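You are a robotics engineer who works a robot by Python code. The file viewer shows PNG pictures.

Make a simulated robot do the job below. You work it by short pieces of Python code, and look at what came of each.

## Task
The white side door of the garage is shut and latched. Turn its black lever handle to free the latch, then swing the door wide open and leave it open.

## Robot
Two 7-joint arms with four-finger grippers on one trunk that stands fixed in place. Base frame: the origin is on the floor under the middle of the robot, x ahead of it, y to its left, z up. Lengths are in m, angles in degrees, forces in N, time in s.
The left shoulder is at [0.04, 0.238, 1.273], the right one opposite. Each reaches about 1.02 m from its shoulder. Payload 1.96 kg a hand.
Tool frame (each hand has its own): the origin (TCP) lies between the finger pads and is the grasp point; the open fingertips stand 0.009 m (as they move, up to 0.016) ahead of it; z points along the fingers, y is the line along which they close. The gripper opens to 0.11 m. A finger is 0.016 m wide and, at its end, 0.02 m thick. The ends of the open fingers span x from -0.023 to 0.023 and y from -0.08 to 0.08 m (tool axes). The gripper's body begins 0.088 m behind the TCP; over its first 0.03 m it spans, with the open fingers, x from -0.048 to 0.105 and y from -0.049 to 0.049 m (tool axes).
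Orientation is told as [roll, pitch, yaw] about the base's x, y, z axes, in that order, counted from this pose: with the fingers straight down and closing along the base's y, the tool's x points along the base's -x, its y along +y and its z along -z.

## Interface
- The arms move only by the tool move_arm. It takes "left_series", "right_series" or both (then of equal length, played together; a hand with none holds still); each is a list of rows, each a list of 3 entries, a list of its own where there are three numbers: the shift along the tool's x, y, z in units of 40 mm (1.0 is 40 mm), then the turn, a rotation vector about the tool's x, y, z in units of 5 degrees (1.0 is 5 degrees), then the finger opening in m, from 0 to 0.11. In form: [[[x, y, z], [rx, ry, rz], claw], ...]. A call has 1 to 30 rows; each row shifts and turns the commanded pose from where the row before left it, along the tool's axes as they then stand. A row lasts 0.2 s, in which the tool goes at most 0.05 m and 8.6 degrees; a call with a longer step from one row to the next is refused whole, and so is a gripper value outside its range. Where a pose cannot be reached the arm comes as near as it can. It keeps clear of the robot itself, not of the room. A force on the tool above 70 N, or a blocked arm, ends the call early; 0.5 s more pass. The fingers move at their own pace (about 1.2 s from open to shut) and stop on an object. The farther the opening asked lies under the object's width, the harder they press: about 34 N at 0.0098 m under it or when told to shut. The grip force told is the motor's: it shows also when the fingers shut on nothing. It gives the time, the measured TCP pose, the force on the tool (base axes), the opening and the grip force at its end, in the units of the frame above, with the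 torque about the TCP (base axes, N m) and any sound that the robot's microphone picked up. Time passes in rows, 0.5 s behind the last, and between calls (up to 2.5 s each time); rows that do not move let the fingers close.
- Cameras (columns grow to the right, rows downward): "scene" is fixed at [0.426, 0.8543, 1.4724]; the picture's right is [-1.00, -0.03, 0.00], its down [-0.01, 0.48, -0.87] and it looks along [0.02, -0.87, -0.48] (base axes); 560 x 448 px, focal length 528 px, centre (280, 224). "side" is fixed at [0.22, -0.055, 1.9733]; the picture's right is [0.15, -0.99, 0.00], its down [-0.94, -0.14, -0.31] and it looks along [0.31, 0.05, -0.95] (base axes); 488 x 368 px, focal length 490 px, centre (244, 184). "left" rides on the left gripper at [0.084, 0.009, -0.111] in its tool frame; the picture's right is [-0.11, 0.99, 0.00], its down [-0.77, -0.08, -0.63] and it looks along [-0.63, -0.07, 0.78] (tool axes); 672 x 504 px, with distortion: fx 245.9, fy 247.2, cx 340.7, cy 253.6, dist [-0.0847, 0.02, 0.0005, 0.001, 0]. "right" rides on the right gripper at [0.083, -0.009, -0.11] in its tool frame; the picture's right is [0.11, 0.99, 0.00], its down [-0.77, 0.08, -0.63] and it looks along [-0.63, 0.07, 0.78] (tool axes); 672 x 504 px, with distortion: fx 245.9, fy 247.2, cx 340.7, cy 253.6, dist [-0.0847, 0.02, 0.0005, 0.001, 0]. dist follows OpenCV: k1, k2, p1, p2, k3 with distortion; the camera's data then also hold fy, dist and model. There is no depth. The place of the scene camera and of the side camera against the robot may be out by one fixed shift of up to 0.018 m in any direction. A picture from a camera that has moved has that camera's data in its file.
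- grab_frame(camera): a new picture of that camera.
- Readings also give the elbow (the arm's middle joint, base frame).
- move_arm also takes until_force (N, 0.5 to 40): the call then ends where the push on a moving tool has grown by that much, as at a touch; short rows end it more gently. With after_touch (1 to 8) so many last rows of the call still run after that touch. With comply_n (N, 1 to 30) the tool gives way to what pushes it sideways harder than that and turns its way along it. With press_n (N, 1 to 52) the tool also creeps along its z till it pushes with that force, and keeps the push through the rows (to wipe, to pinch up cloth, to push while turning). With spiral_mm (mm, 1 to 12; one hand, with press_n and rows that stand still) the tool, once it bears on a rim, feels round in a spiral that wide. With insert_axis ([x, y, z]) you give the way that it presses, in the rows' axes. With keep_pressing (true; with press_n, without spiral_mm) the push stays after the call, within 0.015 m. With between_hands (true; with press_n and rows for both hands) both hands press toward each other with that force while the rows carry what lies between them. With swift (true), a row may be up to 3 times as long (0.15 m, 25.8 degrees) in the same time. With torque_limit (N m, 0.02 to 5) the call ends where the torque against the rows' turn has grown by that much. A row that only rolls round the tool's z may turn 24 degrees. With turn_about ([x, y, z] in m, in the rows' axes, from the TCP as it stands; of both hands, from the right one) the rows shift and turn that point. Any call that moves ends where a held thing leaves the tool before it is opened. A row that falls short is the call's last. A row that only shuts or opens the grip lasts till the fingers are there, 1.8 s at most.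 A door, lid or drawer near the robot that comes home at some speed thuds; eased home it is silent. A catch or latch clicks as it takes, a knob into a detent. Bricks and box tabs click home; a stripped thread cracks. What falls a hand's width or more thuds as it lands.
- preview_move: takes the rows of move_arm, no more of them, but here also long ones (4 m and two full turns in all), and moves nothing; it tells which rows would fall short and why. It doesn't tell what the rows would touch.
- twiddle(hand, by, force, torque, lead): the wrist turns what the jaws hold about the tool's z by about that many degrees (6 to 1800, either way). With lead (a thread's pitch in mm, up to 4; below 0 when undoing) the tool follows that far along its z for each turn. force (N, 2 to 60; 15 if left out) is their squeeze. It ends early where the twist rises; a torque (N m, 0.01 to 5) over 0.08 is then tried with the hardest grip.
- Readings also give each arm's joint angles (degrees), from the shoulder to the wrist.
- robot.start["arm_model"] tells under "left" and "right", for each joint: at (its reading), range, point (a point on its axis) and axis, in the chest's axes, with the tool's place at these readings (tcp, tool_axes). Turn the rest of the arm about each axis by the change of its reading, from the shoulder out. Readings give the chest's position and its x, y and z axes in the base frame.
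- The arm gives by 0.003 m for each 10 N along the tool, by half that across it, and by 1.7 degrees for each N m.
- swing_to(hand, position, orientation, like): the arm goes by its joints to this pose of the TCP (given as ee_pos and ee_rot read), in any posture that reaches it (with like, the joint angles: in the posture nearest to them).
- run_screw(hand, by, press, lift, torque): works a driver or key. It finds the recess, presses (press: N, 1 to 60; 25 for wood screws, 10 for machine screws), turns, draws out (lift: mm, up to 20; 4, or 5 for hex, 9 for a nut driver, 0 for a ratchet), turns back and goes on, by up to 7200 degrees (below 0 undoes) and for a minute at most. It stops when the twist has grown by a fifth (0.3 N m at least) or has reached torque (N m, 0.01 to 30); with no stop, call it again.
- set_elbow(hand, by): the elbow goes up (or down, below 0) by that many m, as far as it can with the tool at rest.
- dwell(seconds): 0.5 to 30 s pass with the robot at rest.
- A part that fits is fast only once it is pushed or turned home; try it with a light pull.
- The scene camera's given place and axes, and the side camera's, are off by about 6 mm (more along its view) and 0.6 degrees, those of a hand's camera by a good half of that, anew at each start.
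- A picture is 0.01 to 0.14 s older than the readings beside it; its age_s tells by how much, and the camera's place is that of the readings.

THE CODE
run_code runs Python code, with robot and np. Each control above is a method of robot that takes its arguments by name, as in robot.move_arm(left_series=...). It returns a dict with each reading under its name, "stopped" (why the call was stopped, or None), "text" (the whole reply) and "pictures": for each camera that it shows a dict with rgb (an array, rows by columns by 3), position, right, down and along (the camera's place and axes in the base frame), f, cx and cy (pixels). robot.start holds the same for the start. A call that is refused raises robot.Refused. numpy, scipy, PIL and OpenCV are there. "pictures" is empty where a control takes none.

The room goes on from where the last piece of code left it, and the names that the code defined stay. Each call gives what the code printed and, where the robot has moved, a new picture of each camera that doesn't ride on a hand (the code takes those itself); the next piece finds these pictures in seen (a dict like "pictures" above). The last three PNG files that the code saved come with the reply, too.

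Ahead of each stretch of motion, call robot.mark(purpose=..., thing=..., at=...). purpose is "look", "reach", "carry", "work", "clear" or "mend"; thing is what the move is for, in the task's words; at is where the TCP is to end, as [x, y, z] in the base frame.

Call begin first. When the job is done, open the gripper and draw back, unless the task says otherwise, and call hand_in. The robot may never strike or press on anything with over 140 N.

Request:
begin()

```text
The code runs in /workdir/runs/start0.
clock: 0.0
left_ee_pos: [0.4173, 0.1589, 1.1973]
left_ee_rot: [0.1, 0.0, 2.6]
left_force: [-0.6, 0.2, 1.0]
left_moment: [-0.04, -0.02, 0.0]
left_finger_gap: 0.1103
left_grasp_force: 0.1
left_joint angles: [99.6, 39.3, -74.6, 127.9, -115.9, 127.5, -131.0]
left_elbow: [0.3954, 0.4935, 1.3416]
right_ee_pos: [0.5075, -0.1459, 1.1238]
right_ee_rot: [0.1, -0.1, 2.5]
right_force: [-0.3, 0.0, 0.7]
right_moment: [0.01, -0.01, 0.02]
right_finger_gap: 0.1102
right_grasp_force: 0.1
right_joint angles: [95.7, 36.6, -85.1, 115.5, -121.6, 117.4, -142.5]
right_elbow: [0.4132, -0.4779, 1.312]
chest position: [-0.0001, 0.0002, 1.2721]
chest axes: [[1.0, 0.0, 0.0], [0.0, 1.0, 0.0], [0.0, 0.0, 1.0]]
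at 0 s; pictures: scene, side
```

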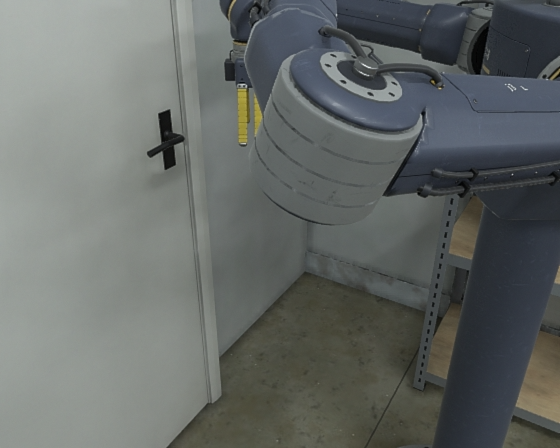

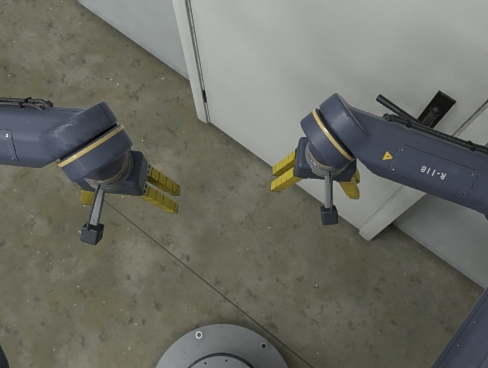

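```python
from PIL import Image
import cv2, json
print(robot.start.keys())
P0={}
for c in ['scene','side','left','right']:
    r=robot.grab_frame(camera=c)
    p=r['pictures'][c]; P0[c]=p
    print(c,{k:v for k,v in p.items() if k!='rgb'})
def save(p,name,s=2,box=None):
    im=Image.fromarray(np.asarray(p['rgb']).astype(np.uint8))
    if box: im=im.crop(box)
    im.resize((int(im.width*s),int(im.height*s)),Image.LANCZOS).save(name)
save(P0['left'],'l.png',1.5);save(P0['right'],'r.png',1.5);save(P0['side'],'side.png',2.5)
print(robot.start['arm_model'])
```

```text
dict_keys(['stopped', 'text', 'clock', 'left_ee_pos', 'left_ee_rot', 'left_force', 'left_moment', 'left_finger_gap', 'left_grasp_force', 'left_joint angles', 'left_elbow', 'right_ee_pos', 'right_ee_rot', 'right_force', 'right_moment', 'right_finger_gap', 'right_grasp_force', 'right_joint angles', 'right_elbow', 'chest position', 'chest axes', 'pictures', 'arm_model'])
scene {'position': array([0.426 , 0.8543, 1.4724]), 'right': array([-0.9997, -0.0263,  0.    ]), 'down': array([-0.0128,  0.4847, -0.8746]), 'along': array([ 0.023 , -0.8743, -0.4849]), 'f': 528.1, 'cx': 280.0, 'cy': 224.0, 'age_s': 0.068}
side {'position': array([ 0.22  , -0.055 ,  1.9733]), 'right': array([ 0.1465, -0.9892,  0.    ]), 'down': array([-0.941 , -0.1393, -0.3084]), 'along': array([ 0.3051,  0.0452, -0.9513]), 'f': 489.9, 'cx': 244.0, 'cy': 184.0, 'age_s': 0.046}
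left {'position': array([0.3319, 0.1649, 1.3075]), 'right': array([5.910e-02, 9.983e-01, 1.000e-04]), 'down': array([ 0.7763, -0.046 ,  0.6287]), 'along': array([ 0.6276, -0.037 , -0.7777]), 'f': 245.9, 'cx': 340.7, 'cy': 253.6, 'fy': 247.2, 'dist': array([-0.0847,  0.02  ,  0.0005,  0.001 ,  0.    ]), 'model': 'radial', 'age_s': 0.031}
right {'position': array([ 0.424 , -0.1586,  1.2337]), 'right': array([-1.493e-01,  9.888e-01, -3.000e-04]), 'down': array([0.7689, 0.1163, 0.6287]), 'along': array([ 0.6217,  0.0936, -0.7777]), 'f': 245.9, 'cx': 340.7, 'cy': 253.6, 'fy': 247.2, 'dist': array([-0.0847,  0.02  ,  0.0005,  0.001 ,  0.    ]), 'model': 'radial', 'age_s': 0.034}
{'left': {'at': [99.65, 39.3, -74.62, 127.93, -115.93, 127.52, -131.04], 'range': [[-66.0, 170.0], [-23.0, 147.0], [-147.0, 147.0], [2.0, 144.0], [-164.0, 164.0], [-164.0, 164.0], [-172.0, 172.0]], 'point': [[0.04, 0.1611, 0.0], [0.04, 0.2383, 0.0], [0.1413, 0.3224, 0.0172], [0.396, 0.4939, 0.0694], [0.4241, 0.3878, 0.103], [0.4173, 0.1594, 0.1514], [0.4173, 0.1594, 0.0964]], 'axis': [[0.0, -1.0, 0.0], [-0.1676, 0.0, 0.9859], [-0.7628, -0.6334, -0.1297], [0.3272, -0.2053, -0.9224], [0.029, 0.9778, -0.2073], [0.6262, 0.5988, 0.4993], [0.0006, 0.0008, 1.0]], 'slides': [False, False, False, False, False, False, False], 'tcp': [0.4172, 0.1593, -0.0764], 'tool_axes': [[-0.9989, -0.0467, 0.0006], [-0.0467, 0.9989, -0.0007], [-0.0006, -0.0008, -1.0]]}, 'right': {'at': [95.74, 36.62, -85.08, 115.5, -121.62, 117.43, -142.5], 'range': [[-66.0, 170.0], [-23.0, 147.0], [-147.0, 147.0], [2.0, 144.0], [-164.0, 164.0], [-164.0, 164.0], [-172.0, 172.0]], 'point': [[0.04, -0.1611, 0.0], [0.04, -0.2383, 0.0], [0.146, -0.3175, 0.0107], [0.4127, -0.4758, 0.0403], [0.4648, -0.3747, 0.0553], [0.5074, -0.1461, 0.0778], [0.5074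, -0.1461, 0.0228]], 'axis': [[0.0, -1.0, 0.0], [0.1, 0.0, -0.995], [0.7986, -0.5965, 0.0803], [-0.1505, -0.0688, 0.9862], [0.1822, 0.9786, 0.0961], [-0.557, 0.6638, -0.4991], [-0.0007, 0.001, -1.0]], 'slides': [False, False, False, False, False, False, False], 'tcp': [0.5072, -0.1459, -0.1501], 'tool_axes': [[-0.999, -0.0437, 0.0007], [-0.0437, 0.999, 0.001], [-0.0007, 0.001, -1.0]]}}
at 0 s; pictures: l.png, r.png, side.png
```

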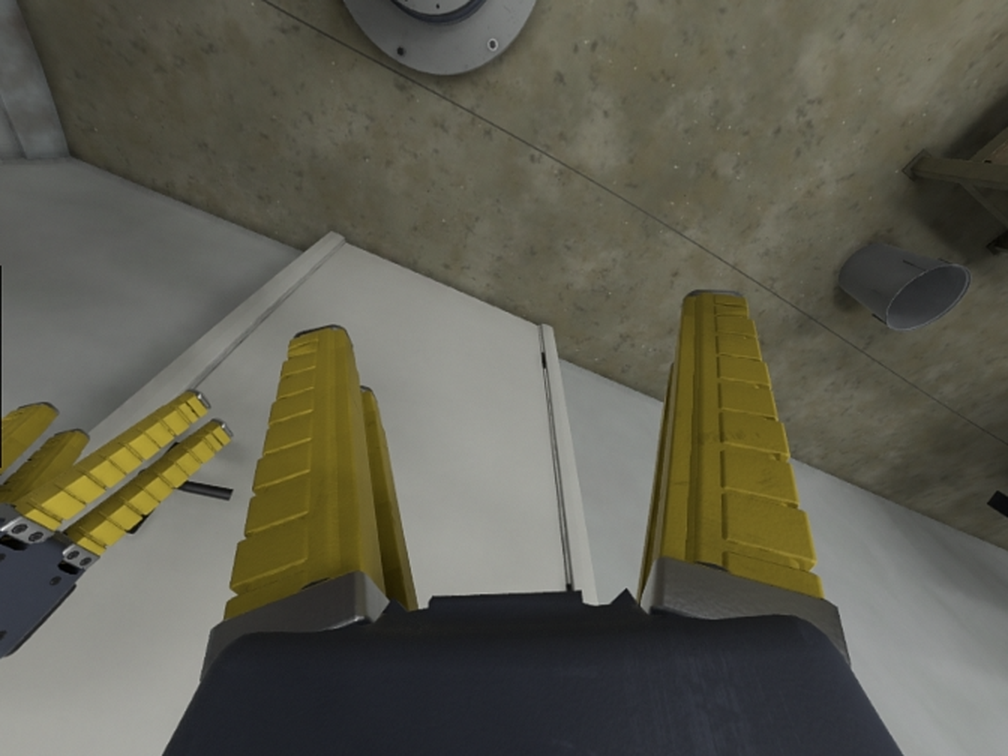

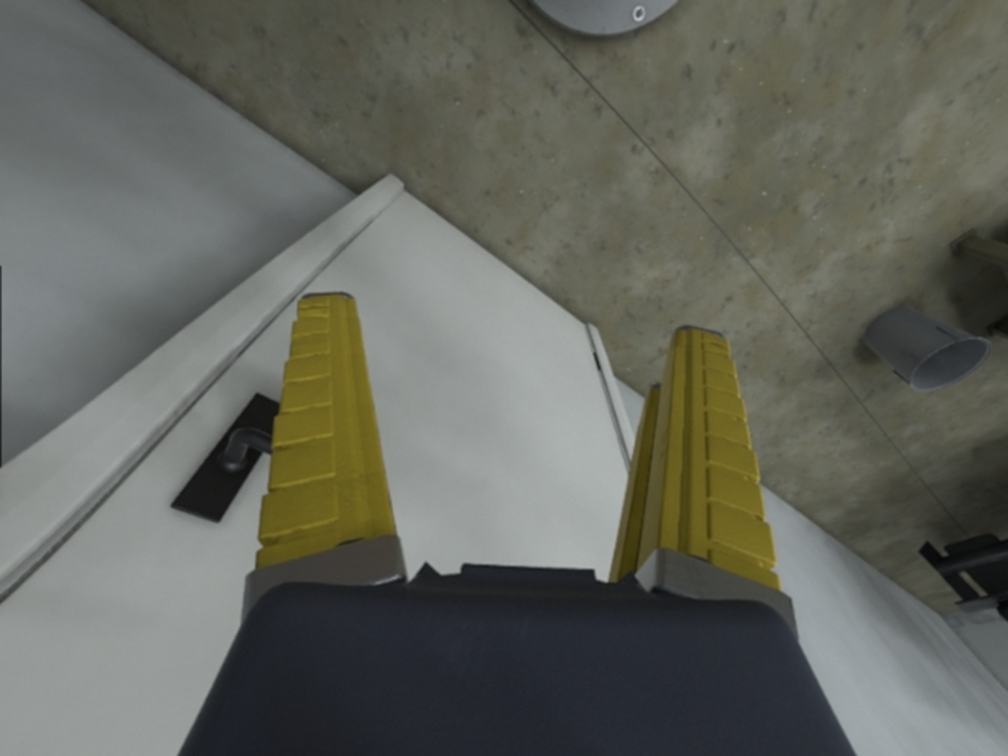

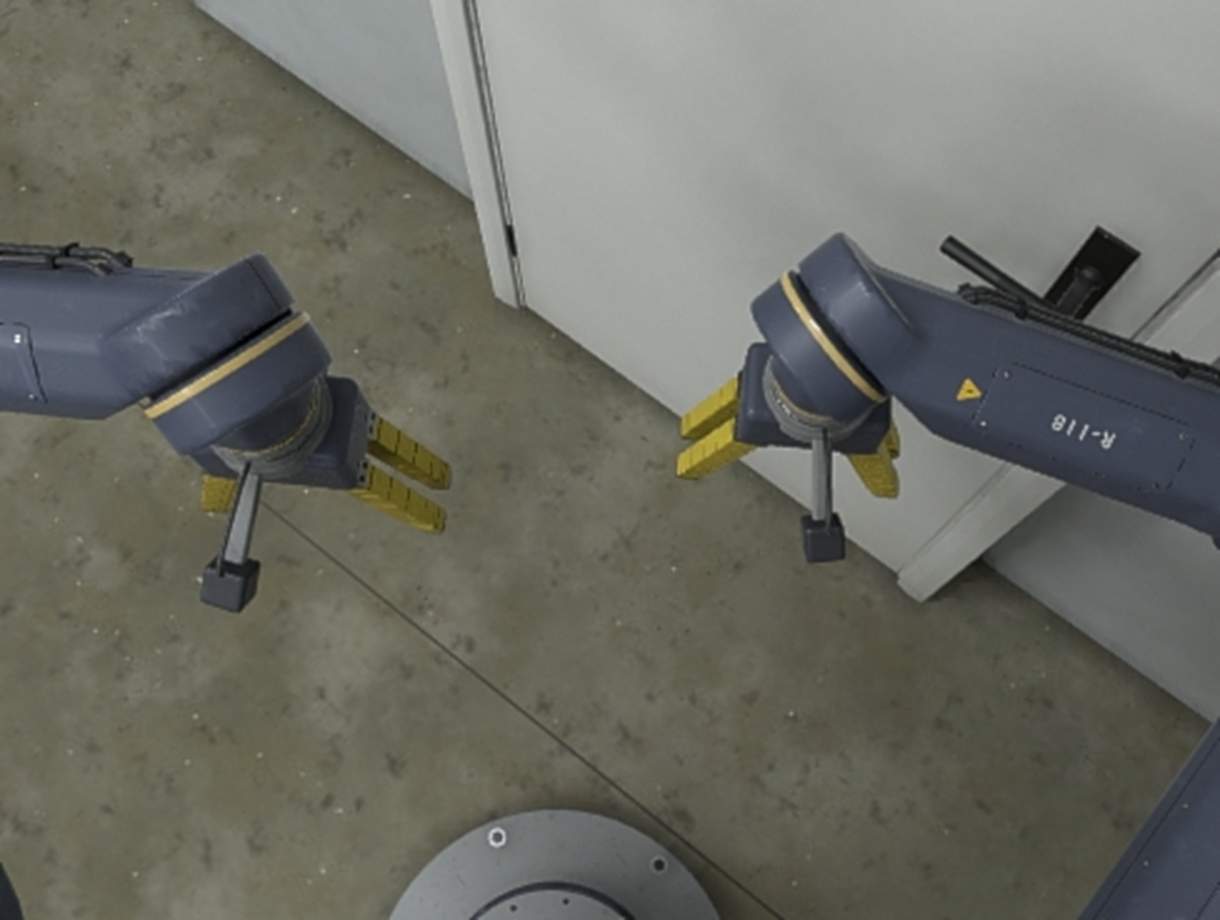

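```python
def zoom(p,name,box,s=8,gamma=0.7,step=10):
    from PIL import ImageDraw
    a=(255*(np.asarray(p['rgb'])/255.)**gamma).astype(np.uint8)
    im=Image.fromarray(a).crop(box); im=im.resize((im.width*s,im.height*s),Image.BICUBIC)
    d=ImageDraw.Draw(im)
    for x in range(box[0],box[2]):
        if x%step==0: d.line([((x-box[0])*s,0),((x-box[0])*s,10)],fill='red'); d.text(((x-box[0])*s+2,10),str(x),fill='red')
    for y in range(box[1],box[3]):
        if y%step==0: d.line([(0,(y-box[1])*s),(10,(y-box[1])*s)],fill='red'); d.text((12,(y-box[1])*s-4),str(y),fill='red')
    im.save(name)
zoom(P0['scene'],'a.png',(130,90,220,190),10)
zoom(P0['side'],'b.png',(360,70,488,160),8)
zoom(P0['right'],'c.png',(90,240,210,360),8)
```

```text
at 0 s; pictures: a.png, b.png, c.png
```

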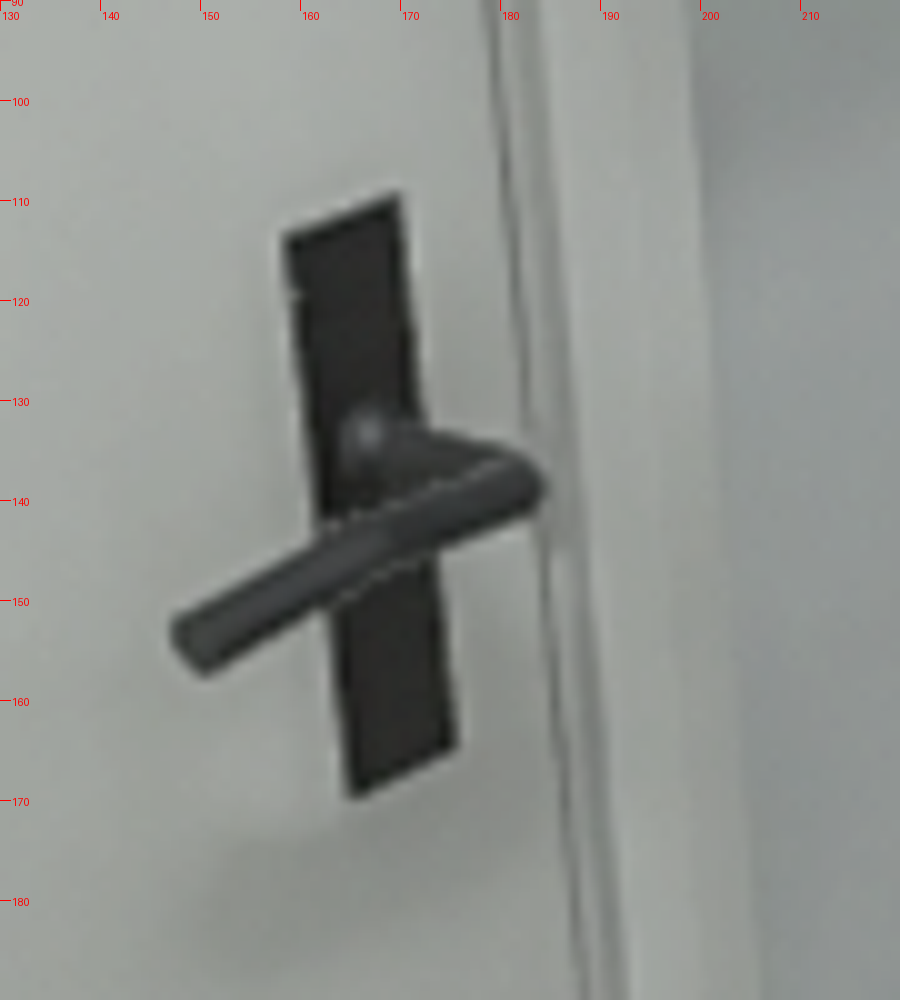

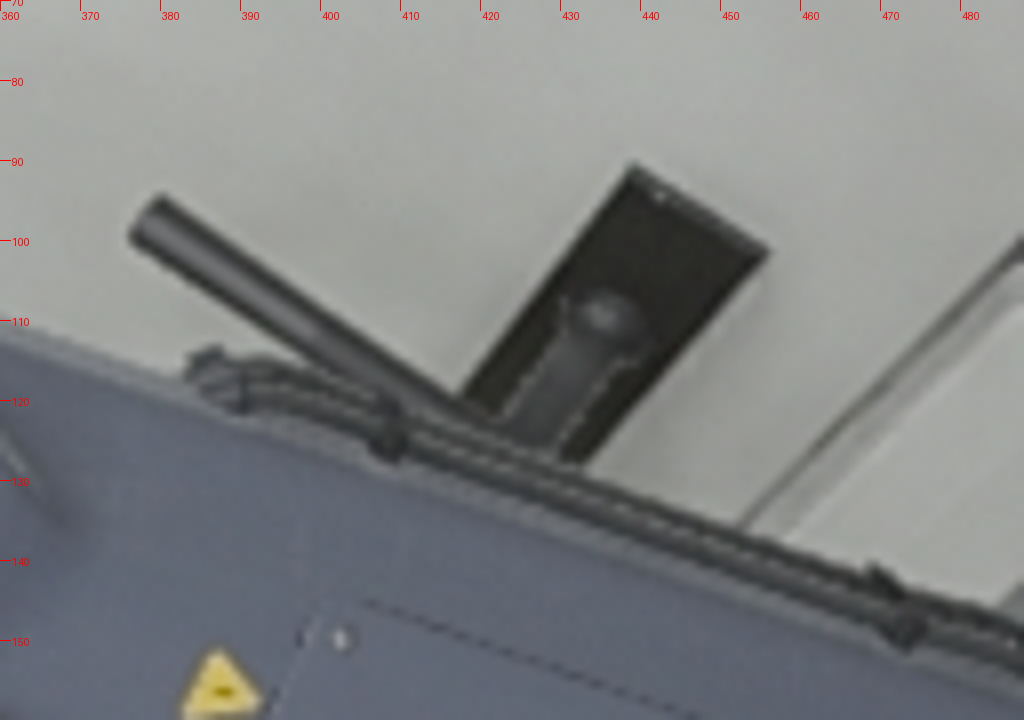

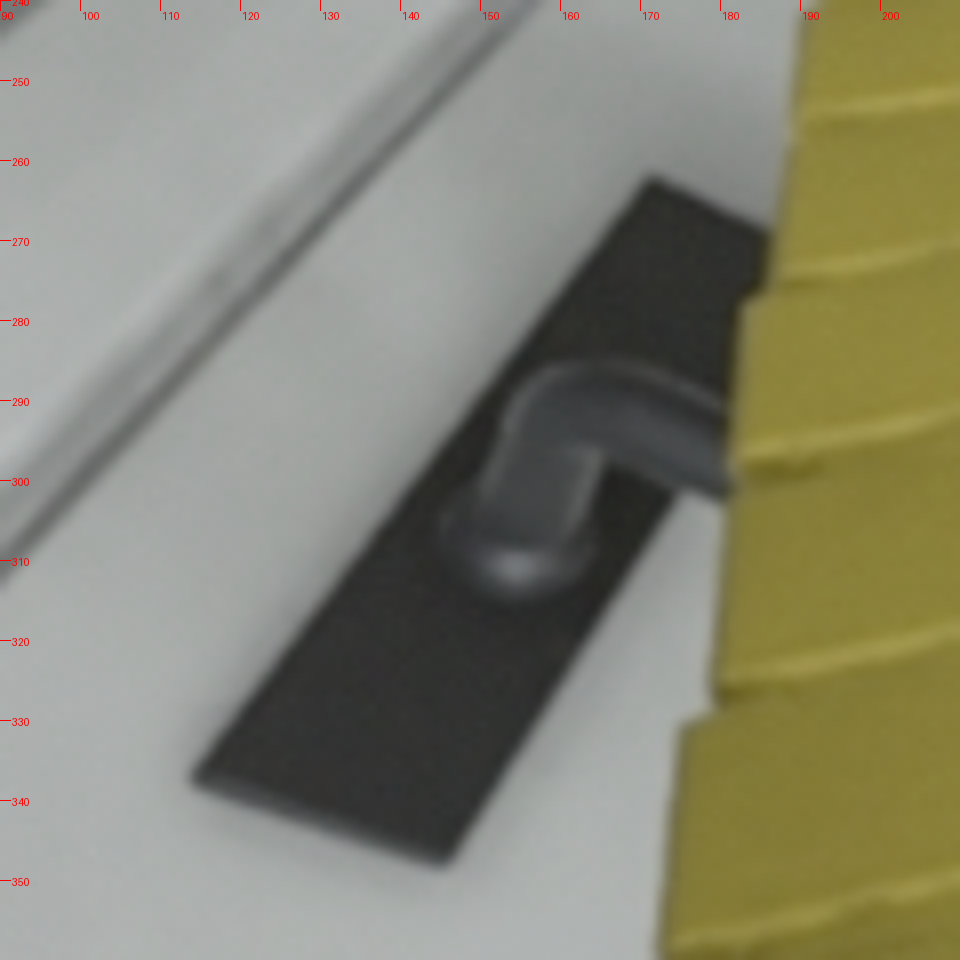

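```python
zoom(P0['side'],'a.png',(160,0,250,140),7)
zoom(P0['left'],'b.png',(330,200,420,410),5)
zoom(P0['left'],'c.png',(70,280,180,370),8)
```

```text
at 0 s; pictures: a.png, b.png, c.png
```

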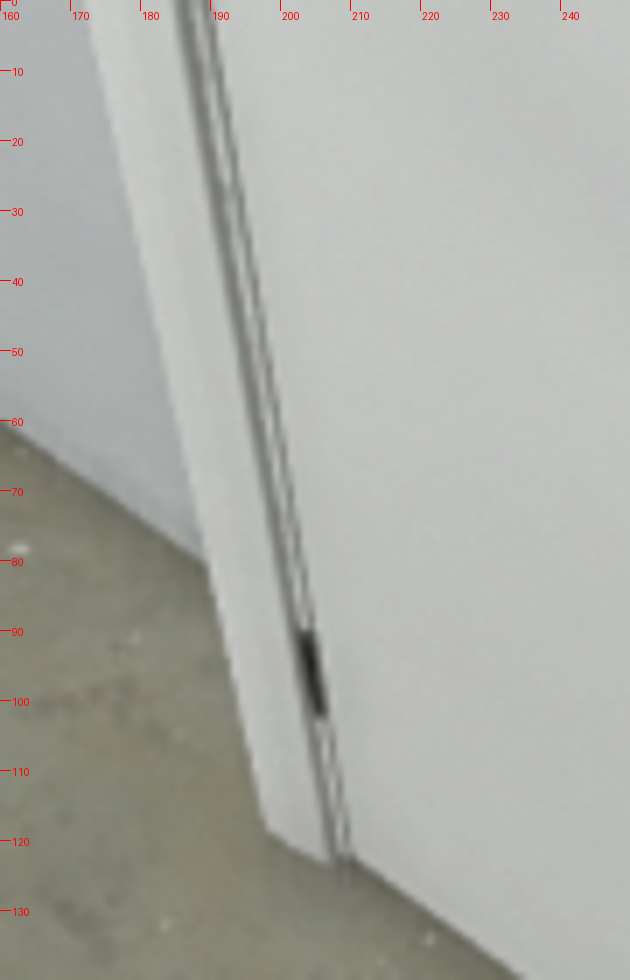

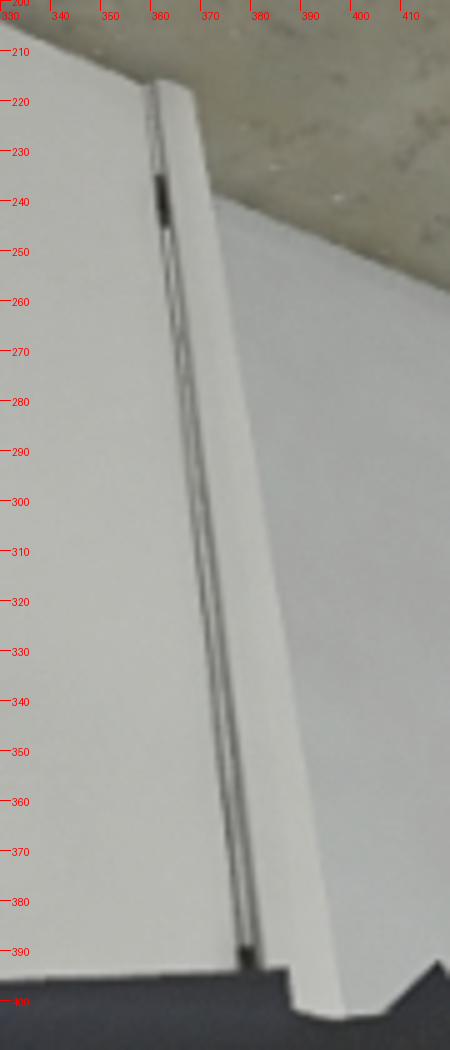

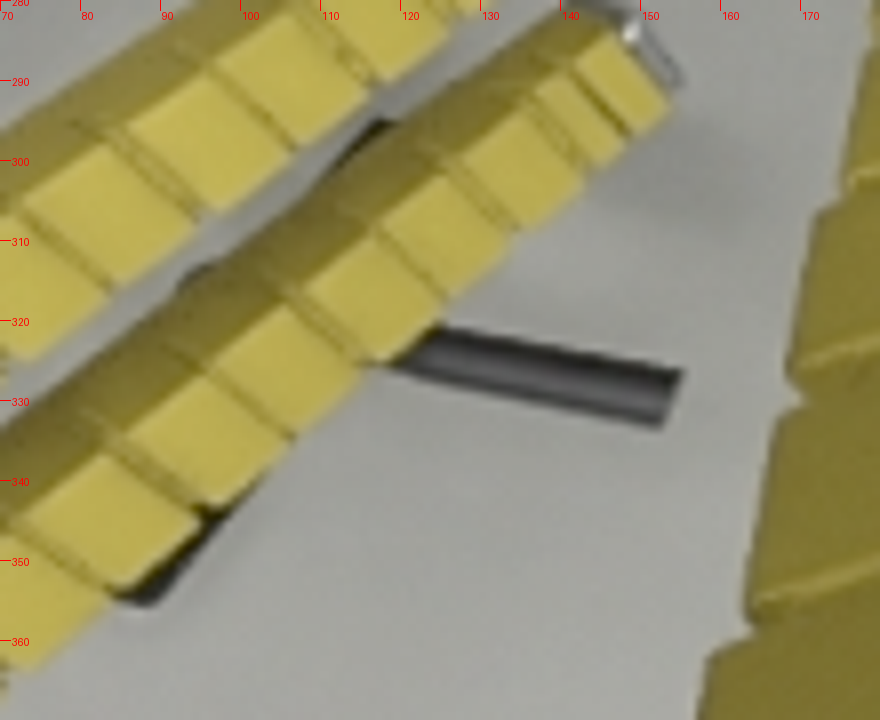

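```python
np.set_printoptions(precision=4,suppress=True,linewidth=150)
def ray(p,uv):
    if 'dist' in p:
        K=np.array([[p['f'],0,p['cx']],[0,p['fy'],p['cy']],[0,0,1]])
        x,y=cv2.undistortPointsIter(np.array([[uv]],float),K,np.array(p['dist']),None,None,(3,100,1e-9))[0,0] if hasattr(cv2,'undistortPointsIter') else cv2.undistortPoints(np.array([[uv]],float),K,np.array(p['dist']))[0,0]
    else: x,y=(uv[0]-p['cx'])/p['f'],(uv[1]-p['cy'])/p['f']
    d=p['along']+x*p['right']+y*p['down']
    return np.array(p['position']),d/np.linalg.norm(d)
def proj(p,X):
    v=np.atleast_2d(X)-p['position']; c=np.stack([v@p['right'],v@p['down'],v@p['along']],1)
    K=np.array([[p['f'],0,p['cx']],[0,p.get('fy',p['f']),p['cy']],[0,0,1]])
    return cv2.projectPoints(c,np.zeros(3),np.zeros(3),K,np.array(p.get('dist',np.zeros(5))))[0][:,0].squeeze()
def tri(obs):
    A=np.zeros((3,3));b=np.zeros(3)
    for p,uv in obs:
        o,d=ray(p,uv);M=np.eye(3)-np.outer(d,d);A+=M;b+=M@o
    X=np.linalg.solve(A,b)
    return X,[np.round(proj(p,X)-uv,1) for p,uv in obs]
def onz(p,uv,z=0):
    o,d=ray(p,uv);return o+d*(z-o[2])/d[2]
S,D,L,R_=P0['scene'],P0['side'],P0['left'],P0['right']
print('plate TL',tri([(S,(158.2,113.2)),(D,(439,90.5)),(R_,(146,348.5)),(L,(89,356))]))
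print('plate TR',tri([(S,(169.8,109)),(D,(456.3,101.3)),(R_,(113.5,337.7))]))
print('plate BR',tri([(S,(175.8,164.7)),(R_,(171.3,261.7)),(L,(117,294.5))]))
print('rose',tri([(S,(167.5,135.5)),(D,(435,111)),(R_,(154.7,306.5))]))
print('tip',tri([(S,(149,154.8)),(D,(378.2,97.2)),(L,(154,329.8))]))
print('elbow',tri([(S,(182,138.3)),(R_,(160.5,290))]))
print('hinge',tri([(D,(204.6,96)),(L,(362.4,240)),(R_,(597.5/1.5,361/1.5))]))
print('door foot L',tri([(D,(210,122)),(L,(359,217)),(R_,(586/1.5,323/1.5))]))
print('door foot R',tri([(D,(898/2.5,574/2.5)),(L,(346/1.5,242/1.5)),(R_,(405/1.5,191/1.5)),(S,(208,404))]))
for p,uvs in [(D,[(210,122),(898/2.5,574/2.5),(200/2.5,10/2.5),(472/2.5,202/2.5),(984/2.5,560/2.5),(1210/2.5,722/2.5)]),(L,[(359,217),(346/1.5,242/1.5),(865/1.5,270/1.5),(915/1.5,165/1.5)]),(R_,[(586/1.5,323/1.5),(405/1.5,191/1.5)])]:
    for uv in uvs: print(onz(p,uv))
    print()
```

```text
plate TL (array([ 0.7538, -0.3755,  1.0819]), [array([-0.8,  3.4]), array([-0.7,  3.6]), array([-5.5,  6.8]), array([-0.1,  1.5])])
plate TR (array([ 0.7338, -0.4094,  1.0836]), [array([-1.3,  2.8]), array([-0.9,  3.4]), array([-6.5,  7.7])])
plate BR (array([ 0.7234, -0.3992,  0.941 ]), [array([1.6, 2.4]), array([-0.9,  3. ]), array([-0.9,  0.8])])
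rose (array([ 0.7397, -0.389 ,  1.0242]), [array([-0.6,  2.1]), array([-0.7,  2.8]), array([-3.5,  5.6])])
tip (array([ 0.757 , -0.2686,  1.0223]), [array([-0.8,  1.5]), array([-0. ,  2.5]), array([-1. ,  2.9])])
elbow (array([ 0.6931, -0.3615,  1.0271]), [array([1.4, 2.2]), array([-2.2,  4.4])])
hinge (array([1.1137, 0.2379, 0.2266]), [array([-0.5,  1.7]), array([ 0.3, -0.5]), array([-0.9,  1.8])])
door foot L (array([ 1.1064,  0.2322, -0.0046]), [array([-0.9,  2.2]), array([ 0.1, -0.6]), array([-1. ,  2.3])])
door foot R (array([ 0.7135, -0.4463,  0.0248]), [array([-1.9,  1.5]), array([-1.2,  0.5]), array([-0.7,  1. ]), array([-0.4,  0.8])])
[1.1156 0.2294 0.    ]
[ 0.7273 -0.4585  0.    ]
[1.6371 0.9517 0.    ]
[1.3038 0.3591 0.    ]
[ 0.7717 -0.5971  0.    ]
[ 0.5606 -0.9652  0.    ]

[1.1077 0.2314 0.    ]
[ 0.7188 -0.4504  0.    ]
[0.9188 1.5086 0.    ]
[0.5583 1.4824 0.    ]

[1.0884 0.2323 0.    ]
[ 0.7147 -0.4489  0.    ]
at 0 s; pictures: none, as the robot has not moved
```

```python
from scipy.optimize import least_squares
from scipy.spatial.transform import Rotation as Rot, Slerp
def pert(p,dp,dr):
    q=dict(p);Rm=Rot.from_rotvec(dr).as_matrix()
    q['position']=p['position']+dp
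    for k in ['right','down','along']: q[k]=Rm@p[k]
    return q
Z=np.array([0,0,1.])
names=['hx','hy','phi','W','s','zs','pw','pt','pb','off','len','zh','hn','zf']
x0=np.array([1.11,0.235,np.radians(-120),0.79,0.725,1.024,0.04,0.06,0.09,0.055,0.115,0.23,0.005,0.008])
def model(x):
    hx,hy,phi,W,s,zs,pw,pt,pb,off,ln,zh,hn,zf=x[:14]
    u=np.array([np.cos(phi),np.sin(phi),0]);n=np.array([u[1],-u[0],0]);H=np.array([hx,hy,0])
    f=lambda a,b,c:H+a*u+(b-hn)*n+c*Z
    return dict(TL=f(s-pw/2,.003,zs+pt),TR=f(s+pw/2,.003,zs+pt),BL=f(s-pw/2,.003,zs-pb),BR=f(s+pw/2,.003,zs-pb),rose=f(s,.008,zs),tip=f(s-ln,off,zs),elb=f(s-.005,off-.005,zs),hinge=H+zh*Z,fL=f(0.003,0,zf),fR=f(W,0,zf)),u,n,H
cams={'S':S,'D':D,'L':L,'R':R_}
obs=[('TL','S',(158.2,113.2),.7),('TL','D',(439,90.5),.7),('TL','R',(146,348.5),1),('TL','L',(89,356),1),
('TR','S',(169.8,109),.7),('TR','D',(456.3,101.3),.7),('TR','R',(113.5,337.7),1),
('BR','S',(175.8,164.7),.7),('BR','R',(171.3,261.7),1),('BR','L',(117,294.5),1),('BL','S',(165,170.2),.7),
('rose','S',(167.5,135.5),1.5),('rose','D',(435,111),1.5),('rose','R',(154.7,306.5),1.5),
('tip','S',(149,154.8),.7),('tip','D',(378.2,97.2),.7),('tip','L',(154,329.8),.7),
('elb','S',(181,138.3),2),('elb','R',(160.5,291.5),2),
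('hinge','D',(204.6,96),.7),('hinge','L',(362.4,240),.7),('hinge','R',(597.5/1.5,361/1.5),.7),
('fL','D',(210,122),1),('fL','L',(359,217),1),('fL','R',(586/1.5,323/1.5),1),
('fR','D',(898/2.5,574/2.5),1.5),('fR','L',(346/1.5,242/1.5),1),('fR','R',(405/1.5,191/1.5),1),('fR','S',(208,404),1.5)]
def camset(x):
    out={}
    for i,k in enumerate('SDLR'):
        c=x[17+6*i:23+6*i]
        out[k]=pert(cams[k],c[:3]+(x[14:17] if k in 'SD' else 0),c[3:])
    return out
def res(x):
    M,_,_,_=model(x);C=camset(x);r=[]
    for nme,c,uv,sg in obs: r+=list((proj(C[c],M[nme])-uv)/sg)
    r+=list(x[14:17]/0.008)
    for i,k in enumerate('SDLR'):
        c=x[17+6*i:23+6*i];f=1 if k in 'SD' else .55
        r+=list(c[:3]/(.004*f))+list(c[3:]/np.radians(.4*f))
    r+=[(x[12]-.005)/.004,(x[13]-.008)/.004]
    return np.array(r)
sol=least_squares(res,np.r_[x0,np.zeros(27)],x_scale=0.01)
sd=np.sqrt(np.diag(np.linalg.inv(sol.jac.T@sol.jac)))
for i,k in enumerate(names): print(k,round(sol.x[i],4),round(sd[i],4))
print(np.degrees(sol.x[2]),sol.cost,sol.x[14:17]);print(sol.x[17:].reshape(4,6))
M,u,n,H=model(sol.x);print(M,u,n)
r=robot.preview_move(left_series=[[[0,0,1],[0,-3,0],0.08],[[0,0,1],[0,-3,0],0.08]]);print(r)
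```

```text
hx 1.0961 0.0061
hy 0.2357 0.0041
phi -2.0832 0.0057
W 0.7816 0.0047
s 0.7203 0.0047
zs 1.0152 0.0023
pw 0.0402 0.001
pt 0.0607 0.0014
pb 0.0872 0.0016
off 0.0543 0.0018
len 0.1157 0.0014
zh 0.2475 0.0073
hn 0.0028 0.003
zf 0.0072 0.0038
-119.36006138443972 9.692731181626918 [-0.003  -0.0018 -0.006 ]
[[ 0.0005 -0.0005 -0.0009  0.0056 -0.0004  0.0035]
 [-0.0013  0.0001 -0.0006  0.0036  0.0033 -0.0006]
 [ 0.0006  0.0005 -0.0014  0.0002  0.0025  0.0018]
 [-0.0004 -0.0003  0.0021  0.0015 -0.0036 -0.0016]]
{'TL': array([ 0.7526, -0.3744,  1.0759]), 'TR': array([ 0.7329, -0.4095,  1.0759]), 'BL': array([ 0.7526, -0.3744,  0.928 ]), 'BR': array([ 0.7329, -0.4095,  0.928 ]), 'rose': array([ 0.7384, -0.3895,  1.0152]), 'tip': array([ 0.7548, -0.2659,  1.0152]), 'elb': array([ 0.7048, -0.3649,  1.0152]), 'hinge': array([1.0961, 0.2357, 0.2475]), 'fL': array([1.0971, 0.2317, 0.0072]), 'fR': array([ 0.7153, -0.4468,  0.0072])} [-0.4903 -0.8716  0.    ] [-0.8716  0.4903  0.    ]
{'stopped': None, 'text': 'left hand would fall short: row 2 (row 2: joint 4 at its end (1 is at the shoulder); short by 0.022 m and 8.0 degrees; no clear posture reaches the last pose from here; it does with the tool turned by [-10.0, 10.0, -5.0] degrees about the base axes)', 'left hand would fall short': 'row 2 (row 2: joint 4 at its end (1 is at the shoulder); short by 0.022 m and 8.0 degrees; no clear posture reaches the last pose from here; it does with the tool turned by [-10.0, 10.0, -5.0] degrees about the base axes)', 'pictures': {}}
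at 0 s; pictures: scene, side
```

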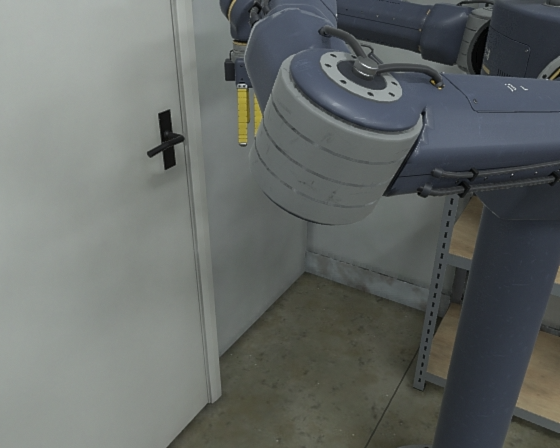

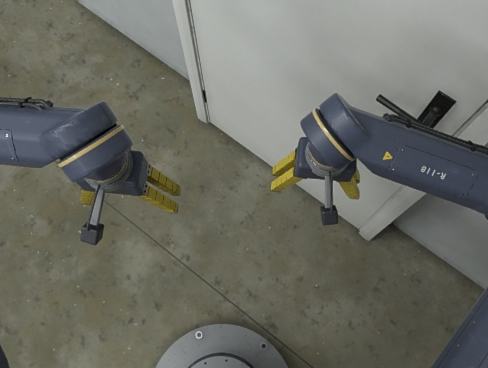

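```python
AM=robot.start['arm_model'];CH=np.array(robot.start['chest position'])
def rod(a,t):
    K=np.array([[0,-a[2],a[1]],[a[2],0,-a[0]],[-a[1],a[0],0]]);return np.eye(3)+np.sin(t)*K+(1-np.cos(t))*K@K
AMn={h:{k:np.array(v,float) for k,v in AM[h].items()} for h in AM}
for h in AMn: AMn[h]['axis']/=np.linalg.norm(AMn[h]['axis'],axis=1)[:,None]
def fk(h,q):
    m=AMn[h];Rm=np.eye(3);t=CH.copy();pts=[];axs=[]
    for i in range(7):
        p=m['point'][i];a=m['axis'][i]
        pts.append(Rm@p+t);axs.append(Rm@a)
        Ri=rod(a,np.radians(q[i]-m['at'][i]));t=t+Rm@(p-Ri@p);Rm=Rm@Ri
    return Rm@m['tcp']+t,Rm@m['tool_axes'].T,np.array(pts),np.array(axs)
def jac(p,pts,axs): return np.vstack([np.cross(axs,p-pts).T,axs.T])
def ik(h,P,Rt,q0,it=60,mg=2):
    q=np.array(q0,float);rg=AMn[h]['range']
    for _ in range(it):
        p,Rm,pts,axs=fk(h,q)
        e=np.r_[P-p,0.3*Rot.from_matrix(Rt@Rm.T).as_rotvec()]
        if np.linalg.norm(e)<1e-4: break
        J=jac(p,pts,axs);J[3:]*=0.3
        dq=J.T@np.linalg.solve(J@J.T+1e-4*np.eye(6),e)
        lock=((q<=rg[:,0]+mg)&(dq<0))|((q>=rg[:,1]-mg)&(dq>0))
        if lock.any():
            J[:,lock]=0;dq=J.T@np.linalg.solve(J@J.T+1e-4*np.eye(6),e)
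        dq=np.degrees(dq);dq*=min(1,12/max(abs(dq).max(),1e-9))
        q=np.clip(q+dq,rg[:,0]+mg,rg[:,1]-mg)
    return q,np.linalg.norm(e)
R0=np.diag([-1.,1,-1])
def rpy2R(r): return Rot.from_euler('xyz',r,degrees=True).as_matrix()@R0
def R2rpy(Rm): return Rot.from_matrix(Rm@R0.T).as_euler('xyz',degrees=True)
G=dict(H=H.copy(),u=u.copy(),n=n.copy(),W=0.785,s=sol.x[4],zs=sol.x[5],off=sol.x[9]-sol.x[12],hn=sol.x[12])
def grip(th,lev,skew,pitch,flip=1,d=0.072,deep=0.006,back=0.,G=G):
    H,u,n=G['H'],G['u'],G['n']
    z=-n;y=flip*Z;x=np.cross(y,z);Rm=np.stack([x,y,z],1)
    Rm=rod(Z,np.radians(skew))@Rm
    Rm=rod(-u,np.radians(pitch))@Rm
    sp=H+G['s']*u+G['off']*n+G['zs']*Z
    P=sp-d*u+(deep-back)*Rm[:,2]
    Rl=rod(n,np.radians(lev));P=sp+Rl@(P-sp);Rm=Rl@Rm
    Rd=rod(Z,-np.radians(th));return H+Rd@(P-H),Rd@Rm
print(grip(0,0,20,20),grip(0,40,0,0)[0])
def doordist(X,th,G=G):
    Rd=rod(Z,-np.radians(th));v=np.atleast_2d(X)-G['H'];a=v@(Rd@G['u']);b=v@(Rd@G['n'])
    da=np.maximum(np.maximum(-a,a-G['W']),0);db=np.maximum(np.maximum(b,-0.047-b),0)
    return np.hypot(da,db)
def armpts(h,q):
    p,Rm,pts,_=fk(h,q);t=np.linspace(0,1,8)[:,None]
    return np.vstack([pts[a]+t*(pts[b]-pts[a]) for a,b in [(1,3),(3,4),(4,5)]])
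qL0=np.array(robot.start['left_joint angles']);qR0=np.array(robot.start['right_joint angles'])
def interp(A,B,N):
    sl=Slerp([0,1],Rot.from_matrix([A[1],B[1]]))
    return [(A[0]+(B[0]-A[0])*t,sl(t).as_matrix()) for t in np.linspace(0,1,N+1)[1:]]
AL=(np.array(robot.start['left_ee_pos']),rpy2R(robot.start['left_ee_rot']))
AR=(np.array(robot.start['right_ee_pos']),rpy2R(robot.start['right_ee_rot']))
np.set_printoptions(precision=3)
for flip in [1,-1]:
  for skew,pitch in [(0,0),(20,0),(30,0),(20,20),(30,20),(30,35)]:
    q=qL0.copy();em=0
    for P,Rm in interp(AL,grip(0,0,skew,pitch,flip),20): q,e=ik('left',P,Rm,q);em=max(em,e)
    print('flip',flip,'skew',skew,'pitch',pitch,'reach err',round(em,3),q.round())
    for th,lev in [(0,15),(0,30),(0,45),(5,45),(5,20)]+[(t,0) for t in range(5,96,5)]:
        q,e=ik('left',*grip(th,lev,skew,pitch,flip),q)
        if (th,lev) in [(0,45),(30,0),(45,0),(60,0),(70,0),(80,0),(85,0),(90,0)]: print('   ',th,lev,round(e,3),q.round(),fk('left',q)[2][3],round(doordist(armpts('left',q),th).min(),3))
```

```text
28.   71.  -50.   96. -162.  -76. -170.] [0.138 0.647 1.13 ] 0.267
    70 0 0.038 [  22.   71.  -42.   86. -162.  -91. -170.] [0.125 0.65  1.13 ] 0.251
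    80 0 0.0 [  36.   65.  -45.   61. -154. -124. -152.] [0.182 0.628 1.115] 0.195
    85 0 0.005 [  64.   58.  -94.   34. -108. -162. -137.] [0.275 0.597 1.157] 0.101
    90 0 0.061 [  71.   58. -107.   31. -103. -162. -139.] [0.283 0.598 1.177] 0.078
flip 1 skew 30 pitch 0 reach err 0.142 [  97.  -21. -125.   62. -162.   74. -170.]
    0 45 0.074 [  87.  -21. -119.   57. -162.   66. -145.] [0.441 0.053 1.233] 0.241
    30 0 0.203 [ 133.  -21. -140.  127. -162.   78. -134.] [0.353 0.06  1.531] 0.139
    45 0 0.297 [ 142.  -21. -141.  142. -162.   78. -128.] [0.312 0.061 1.574] 0.023
    60 0 0.154 [  21.   73.  -44.   99. -162.  -69. -170.] [0.116 0.655 1.139] 0.27
    70 0 0.068 [  13.   72.  -32.   88. -162.  -85. -170.] [0.102 0.653 1.126] 0.259
    80 0 0.0 [  24.   68.  -36.   69. -161. -105. -163.] [0.14  0.642 1.117] 0.205
    85 0 0.0 [  40.   60.  -41.   45. -151. -136. -143.] [0.212 0.612 1.105] 0.146
    90 0 0.032 [  63.   57.  -89.   25. -108. -162. -134.] [0.282 0.59  1.151] 0.082
flip 1 skew 20 pitch 20 reach err 0.063 [  99.  -21. -132.   68. -162.   62. -170.]
    0 45 0.009 [  88.  -21. -125.   57. -162.   45. -138.] [0.442 0.055 1.237] 0.243
    30 0 0.169 [ 134.  -21. -145.  124. -162.   64. -137.] [0.35  0.062 1.536] 0.132
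    45 0 0.198 [ 129.   37. -145.  130. -162.    5. -170.] [0.34  0.488 1.483] 0.181
    60 0 0.161 [ 103.   72. -131.  101. -162.  -66. -170.] [0.201 0.651 1.288] 0.258
    70 0 0.096 [  70.   76.  -94.   83. -162.  -92. -170.] [0.172 0.659 1.223] 0.232
    80 0 0.021 [  63.   72.  -83.   65. -162. -111. -170.] [0.193 0.649 1.2  ] 0.205
    85 0 0.0 [  66.   65.  -83.   49. -156. -130. -165.] [0.237 0.627 1.189] 0.139
    90 0 0.022 [  79.   53. -124.   22. -108. -162. -154.] [0.318 0.577 1.2  ] 0.043
flip 1 skew 30 pitch 20 reach err 0.132 [  94.  -21. -130.   71. -162.   81. -170.]
    0 45 0.006 [  82.  -21. -111.   54. -162.   59. -162.] [0.436 0.051 1.202] 0.235
    30 0 0.134 [ 131.  -21. -143.  126. -162.   70. -144.] [0.362 0.061 1.52 ] 0.142
    45 0 0.207 [ 134.   25. -143.  142. -162.   40. -170.] [0.352 0.407 1.539] 0.136
    60 0 0.28 [ 132.   59. -145.  142. -162.   11. -170.] [0.241 0.606 1.419] 0.094
    70 0 0.126 [  62.   78.  -85.   85. -162.  -87. -170.] [0.149 0.665 1.218] 0.242
    80 0 0.048 [  53.   73.  -71.   66. -162. -107. -170.] [0.173 0.653 1.186] 0.216
    85 0 0.008 [  57.   70.  -71.   55. -162. -116. -170.] [0.199 0.642 1.18 ] 0.164
    90 0 0.001 [  71.   53. -101.   16. -116. -162. -149.] [0.312 0.574 1.173] 0.056
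flip 1 skew 30 pitch 35 reach err 0.107 [ 101.  -21. -134.   73. -158.   66. -170.]
    0 45 0.014 [  90.  -21. -122.   54. -133.   44. -170.] [0.443 0.054 1.253] 0.222
    30 0 0.083 [ 130.  -21. -145.  126. -162.   68. -149.] [0.369 0.062 1.513] 0.144
    45 0 0.163 [ 134.   10. -145.  141. -162.   48. -170.] [0.376 0.296 1.556] 0.085
    60 0 0.286 [ 134.   33. -145.  142. -162.   30. -170.] [0.335 0.46  1.518] 0.0
    70 0 0.169 [ 117.   72. -145.   87. -162.  -82. -170.] [0.189 0.654 1.318] 0.224
    80 0 0.101 [  73.   71.  -92.   60. -162. -113. -170.] [0.207 0.646 1.221] 0.195
    85 0 0.062 [  69.   66.  -84.   46. -162. -125. -170.] [0.238 0.629 1.201] 0.144
    90 0 0.019 [  70.   59.  -80.   30. -162. -137. -170.] [0.28  0.603 1.192] 0.086
flip -1 skew 0 pitch 0 reach err 0.103 [  35.  -21.  -30.   61. -162.    9. -110.]
    0 45 0.063 [  34.  -21.  -33.   56. -162.    2.  -61.] [0.287 0.063 0.948] 0.279
    30 0 0.0 [   7.    3.  -19.  121. -138.   58. -144.] [0.125 0.251 0.837] 0.273
    45 0 0.0 [   4.   25.   -7.  122.  -99.   68. -164.] [0.1   0.424 0.873] 0.273
    60 0 0.095 [   3.   25.   17.  109.  -99.  107. -170.] [0.095 0.436 0.879] 0.25
    70 0 0.192 [   6.   29.   21.   92.  -94.  119. -170.] [0.111 0.466 0.898] 0.179
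    80 0 0.275 [  13.   31.   24.   73.  -94.  131. -170.] [0.154 0.478 0.917] 0.097
    85 0 0.312 [  17.   32.   25.   64.  -94.  136. -170.] [0.177 0.484 0.929] 0.063
    90 0 0.344 [  22.   32.   26.   56.  -94.  141. -170.] [0.202 0.488 0.943] 0.033
flip -1 skew 20 pitch 0 reach err 0.157 [ 105.  -21. -145.   69. -162.   53.   30.]
    0 45 0.089 [  89.  -21. -123.   57. -162.   59.   42.] [0.442 0.054 1.243] 0.24
    30 0 0.229 [ 136.  -21. -140.  126. -162.   68.   46.] [0.34  0.06  1.546] 0.133
    45 0 0.34 [ 141.  -21. -145.  139. -162.   75.   50.] [0.319 0.062 1.569] 0.013
    60 0 0.0 [  28.   77.  -62.  115. -159.  -43.  -31.] [0.114 0.663 1.167] 0.26
    70 0 0.0 [  35.   77.  -64.   93. -158.  -78.   -7.] [0.124 0.664 1.177] 0.252
    80 0 0.0 [  45.   67.  -63.   61. -148. -122.   20.] [0.19  0.636 1.143] 0.198
    85 0 0.005 [  64.   58.  -94.   34. -108. -162.   43.] [0.275 0.597 1.157] 0.101
    90 0 0.061 [  71.   58. -107.   31. -103. -162.   41.] [0.283 0.598 1.177] 0.078
flip -1 skew 30 pitch 0 reach err 0.168 [ 105.  -21. -145.   71. -162.   61.   29.]
    0 45 0.074 [  92.  -21. -128.   63. -162.   63.   48.] [0.444 0.056 1.262] 0.26
    30 0 0.204 [ 128.  -21. -136.  125. -162.   90.   36.] [0.374 0.058 1.501] 0.131
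    45 0 0.298 [ 136.  -21. -138.  142. -162.   90.   44.] [0.337 0.059 1.548] 0.011
    60 0 0.0 [   5.   75.  -38.  121. -158.  -30.  -41.] [0.077 0.662 1.144] 0.244
    70 0 0.0 [  14.   79.  -43.  100. -159.  -64.  -15.] [0.088 0.669 1.175] 0.244
    80 0 0.0 [  29.   70.  -44.   69. -158. -104.   14.] [0.144 0.647 1.132] 0.207
    85 0 0.0 [  42.   61.  -47.   45. -149. -135.   34.] [0.213 0.615 1.114] 0.148
    90 0 0.032 [  63.   57.  -89.   25. -108. -162.   46.] [0.282 0.59  1.151] 0.082
flip -1 skew 20 pitch 20 reach err 0.056 [  96.  -21. -129.   66. -162.   65.    2.]
    0 45 0.009 [  88.  -21. -125.   57. -162.   45.   42.] [0.442 0.055 1.237] 0.243
    30 0 0.169 [ 134.  -21. -145.  124. -162.   64.   43.] [0.35  0.062 1.536] 0.132
    45 0 0.0 [   6.   32.  -16.  139. -146.   67. -124.] [0.111 0.462 0.896] 0.247
    60 0 0.0 [  -4.   54.    2.  122.  -89.   64. -167.] [0.055 0.595 1.009] 0.247
    70 0 0.083 [  -2.   55.   11.  113.  -90.   83. -170.] [0.062 0.603 1.021] 0.202
    80 0 0.225 [  -0.   55.   12.   90.  -85.   92. -170.] [0.071 0.607 1.026] 0.173
    85 0 0.281 [   3.   56.   12.   81.  -85.   96. -170.] [0.083 0.609 1.031] 0.148
    90 0 0.334 [   6.   56.   11.   73.  -85.   99. -170.] [0.097 0.611 1.037] 0.129
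flip -1 skew 30 pitch 20 reach err 0.081 [  97.  -21. -128.   67. -162.   74.   -2.]
    0 45 0.006 [  82.  -21. -111.   54. -162.   59.   18.] [0.436 0.051 1.202] 0.235
    30 0 0.134 [ 131.  -21. -143.  126. -162.   70.   36.] [0.362 0.061 1.52 ] 0.142
    45 0 0.006 [   3.   28.  -18.  142. -162.   66. -118.] [0.091 0.437 0.879] 0.232
    60 0 0.0 [ -11.   57.    1.  128.  -91.   45. -157.] [0.028 0.611 1.031] 0.232
    70 0 0.072 [  -9.   54.   14.  112.  -87.   71. -170.] [0.031 0.6   1.016] 0.209
    80 0 0.173 [  -5.   61.   11.   97.  -80.   76. -170.] [0.053 0.628 1.06 ] 0.157
    85 0 0.225 [  -2.   61.   10.   89.  -80.   81. -170.] [0.067 0.63  1.064] 0.131
    90 0 0.277 [   2.   62.    8.   81.  -80.   85. -170.] [0.081 0.631 1.069] 0.108
flip -1 skew 30 pitch 35 reach err 0.09 [  83.  -21. -105.   56. -162.   89.  -36.]
    0 45 0.0 [  73.  -19.  -88.   48. -158.   62.  -19.] [0.429 0.06  1.157] 0.209
    30 0 0.083 [ 130.  -21. -145.  126. -162.   68.   31.] [0.369 0.062 1.513] 0.144
    45 0 0.041 [  15.   43.  -29.  142. -162.   73. -109.] [0.155 0.526 0.954] 0.241
    60 0 0.0 [  -3.   69.  -10.  133. -109.   42. -139.] [0.064 0.65  1.108] 0.209
    70 0 0.05 [ -13.   72.    6.  117.  -84.   55. -170.] [0.042 0.66  1.133] 0.192
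    80 0 0.172 [ -10.   75.    6.  102.  -82.   61. -170.] [0.052 0.666 1.155] 0.149
    85 0 0.237 [  -9.   75.    5.   93.  -82.   64. -170.] [0.056 0.667 1.159] 0.129
    90 0 0.299 [  -7.   76.    4.   86.  -82.   66. -170.] [0.06  0.668 1.164] 0.11
at 0 s; pictures: none, as the robot has not moved
```

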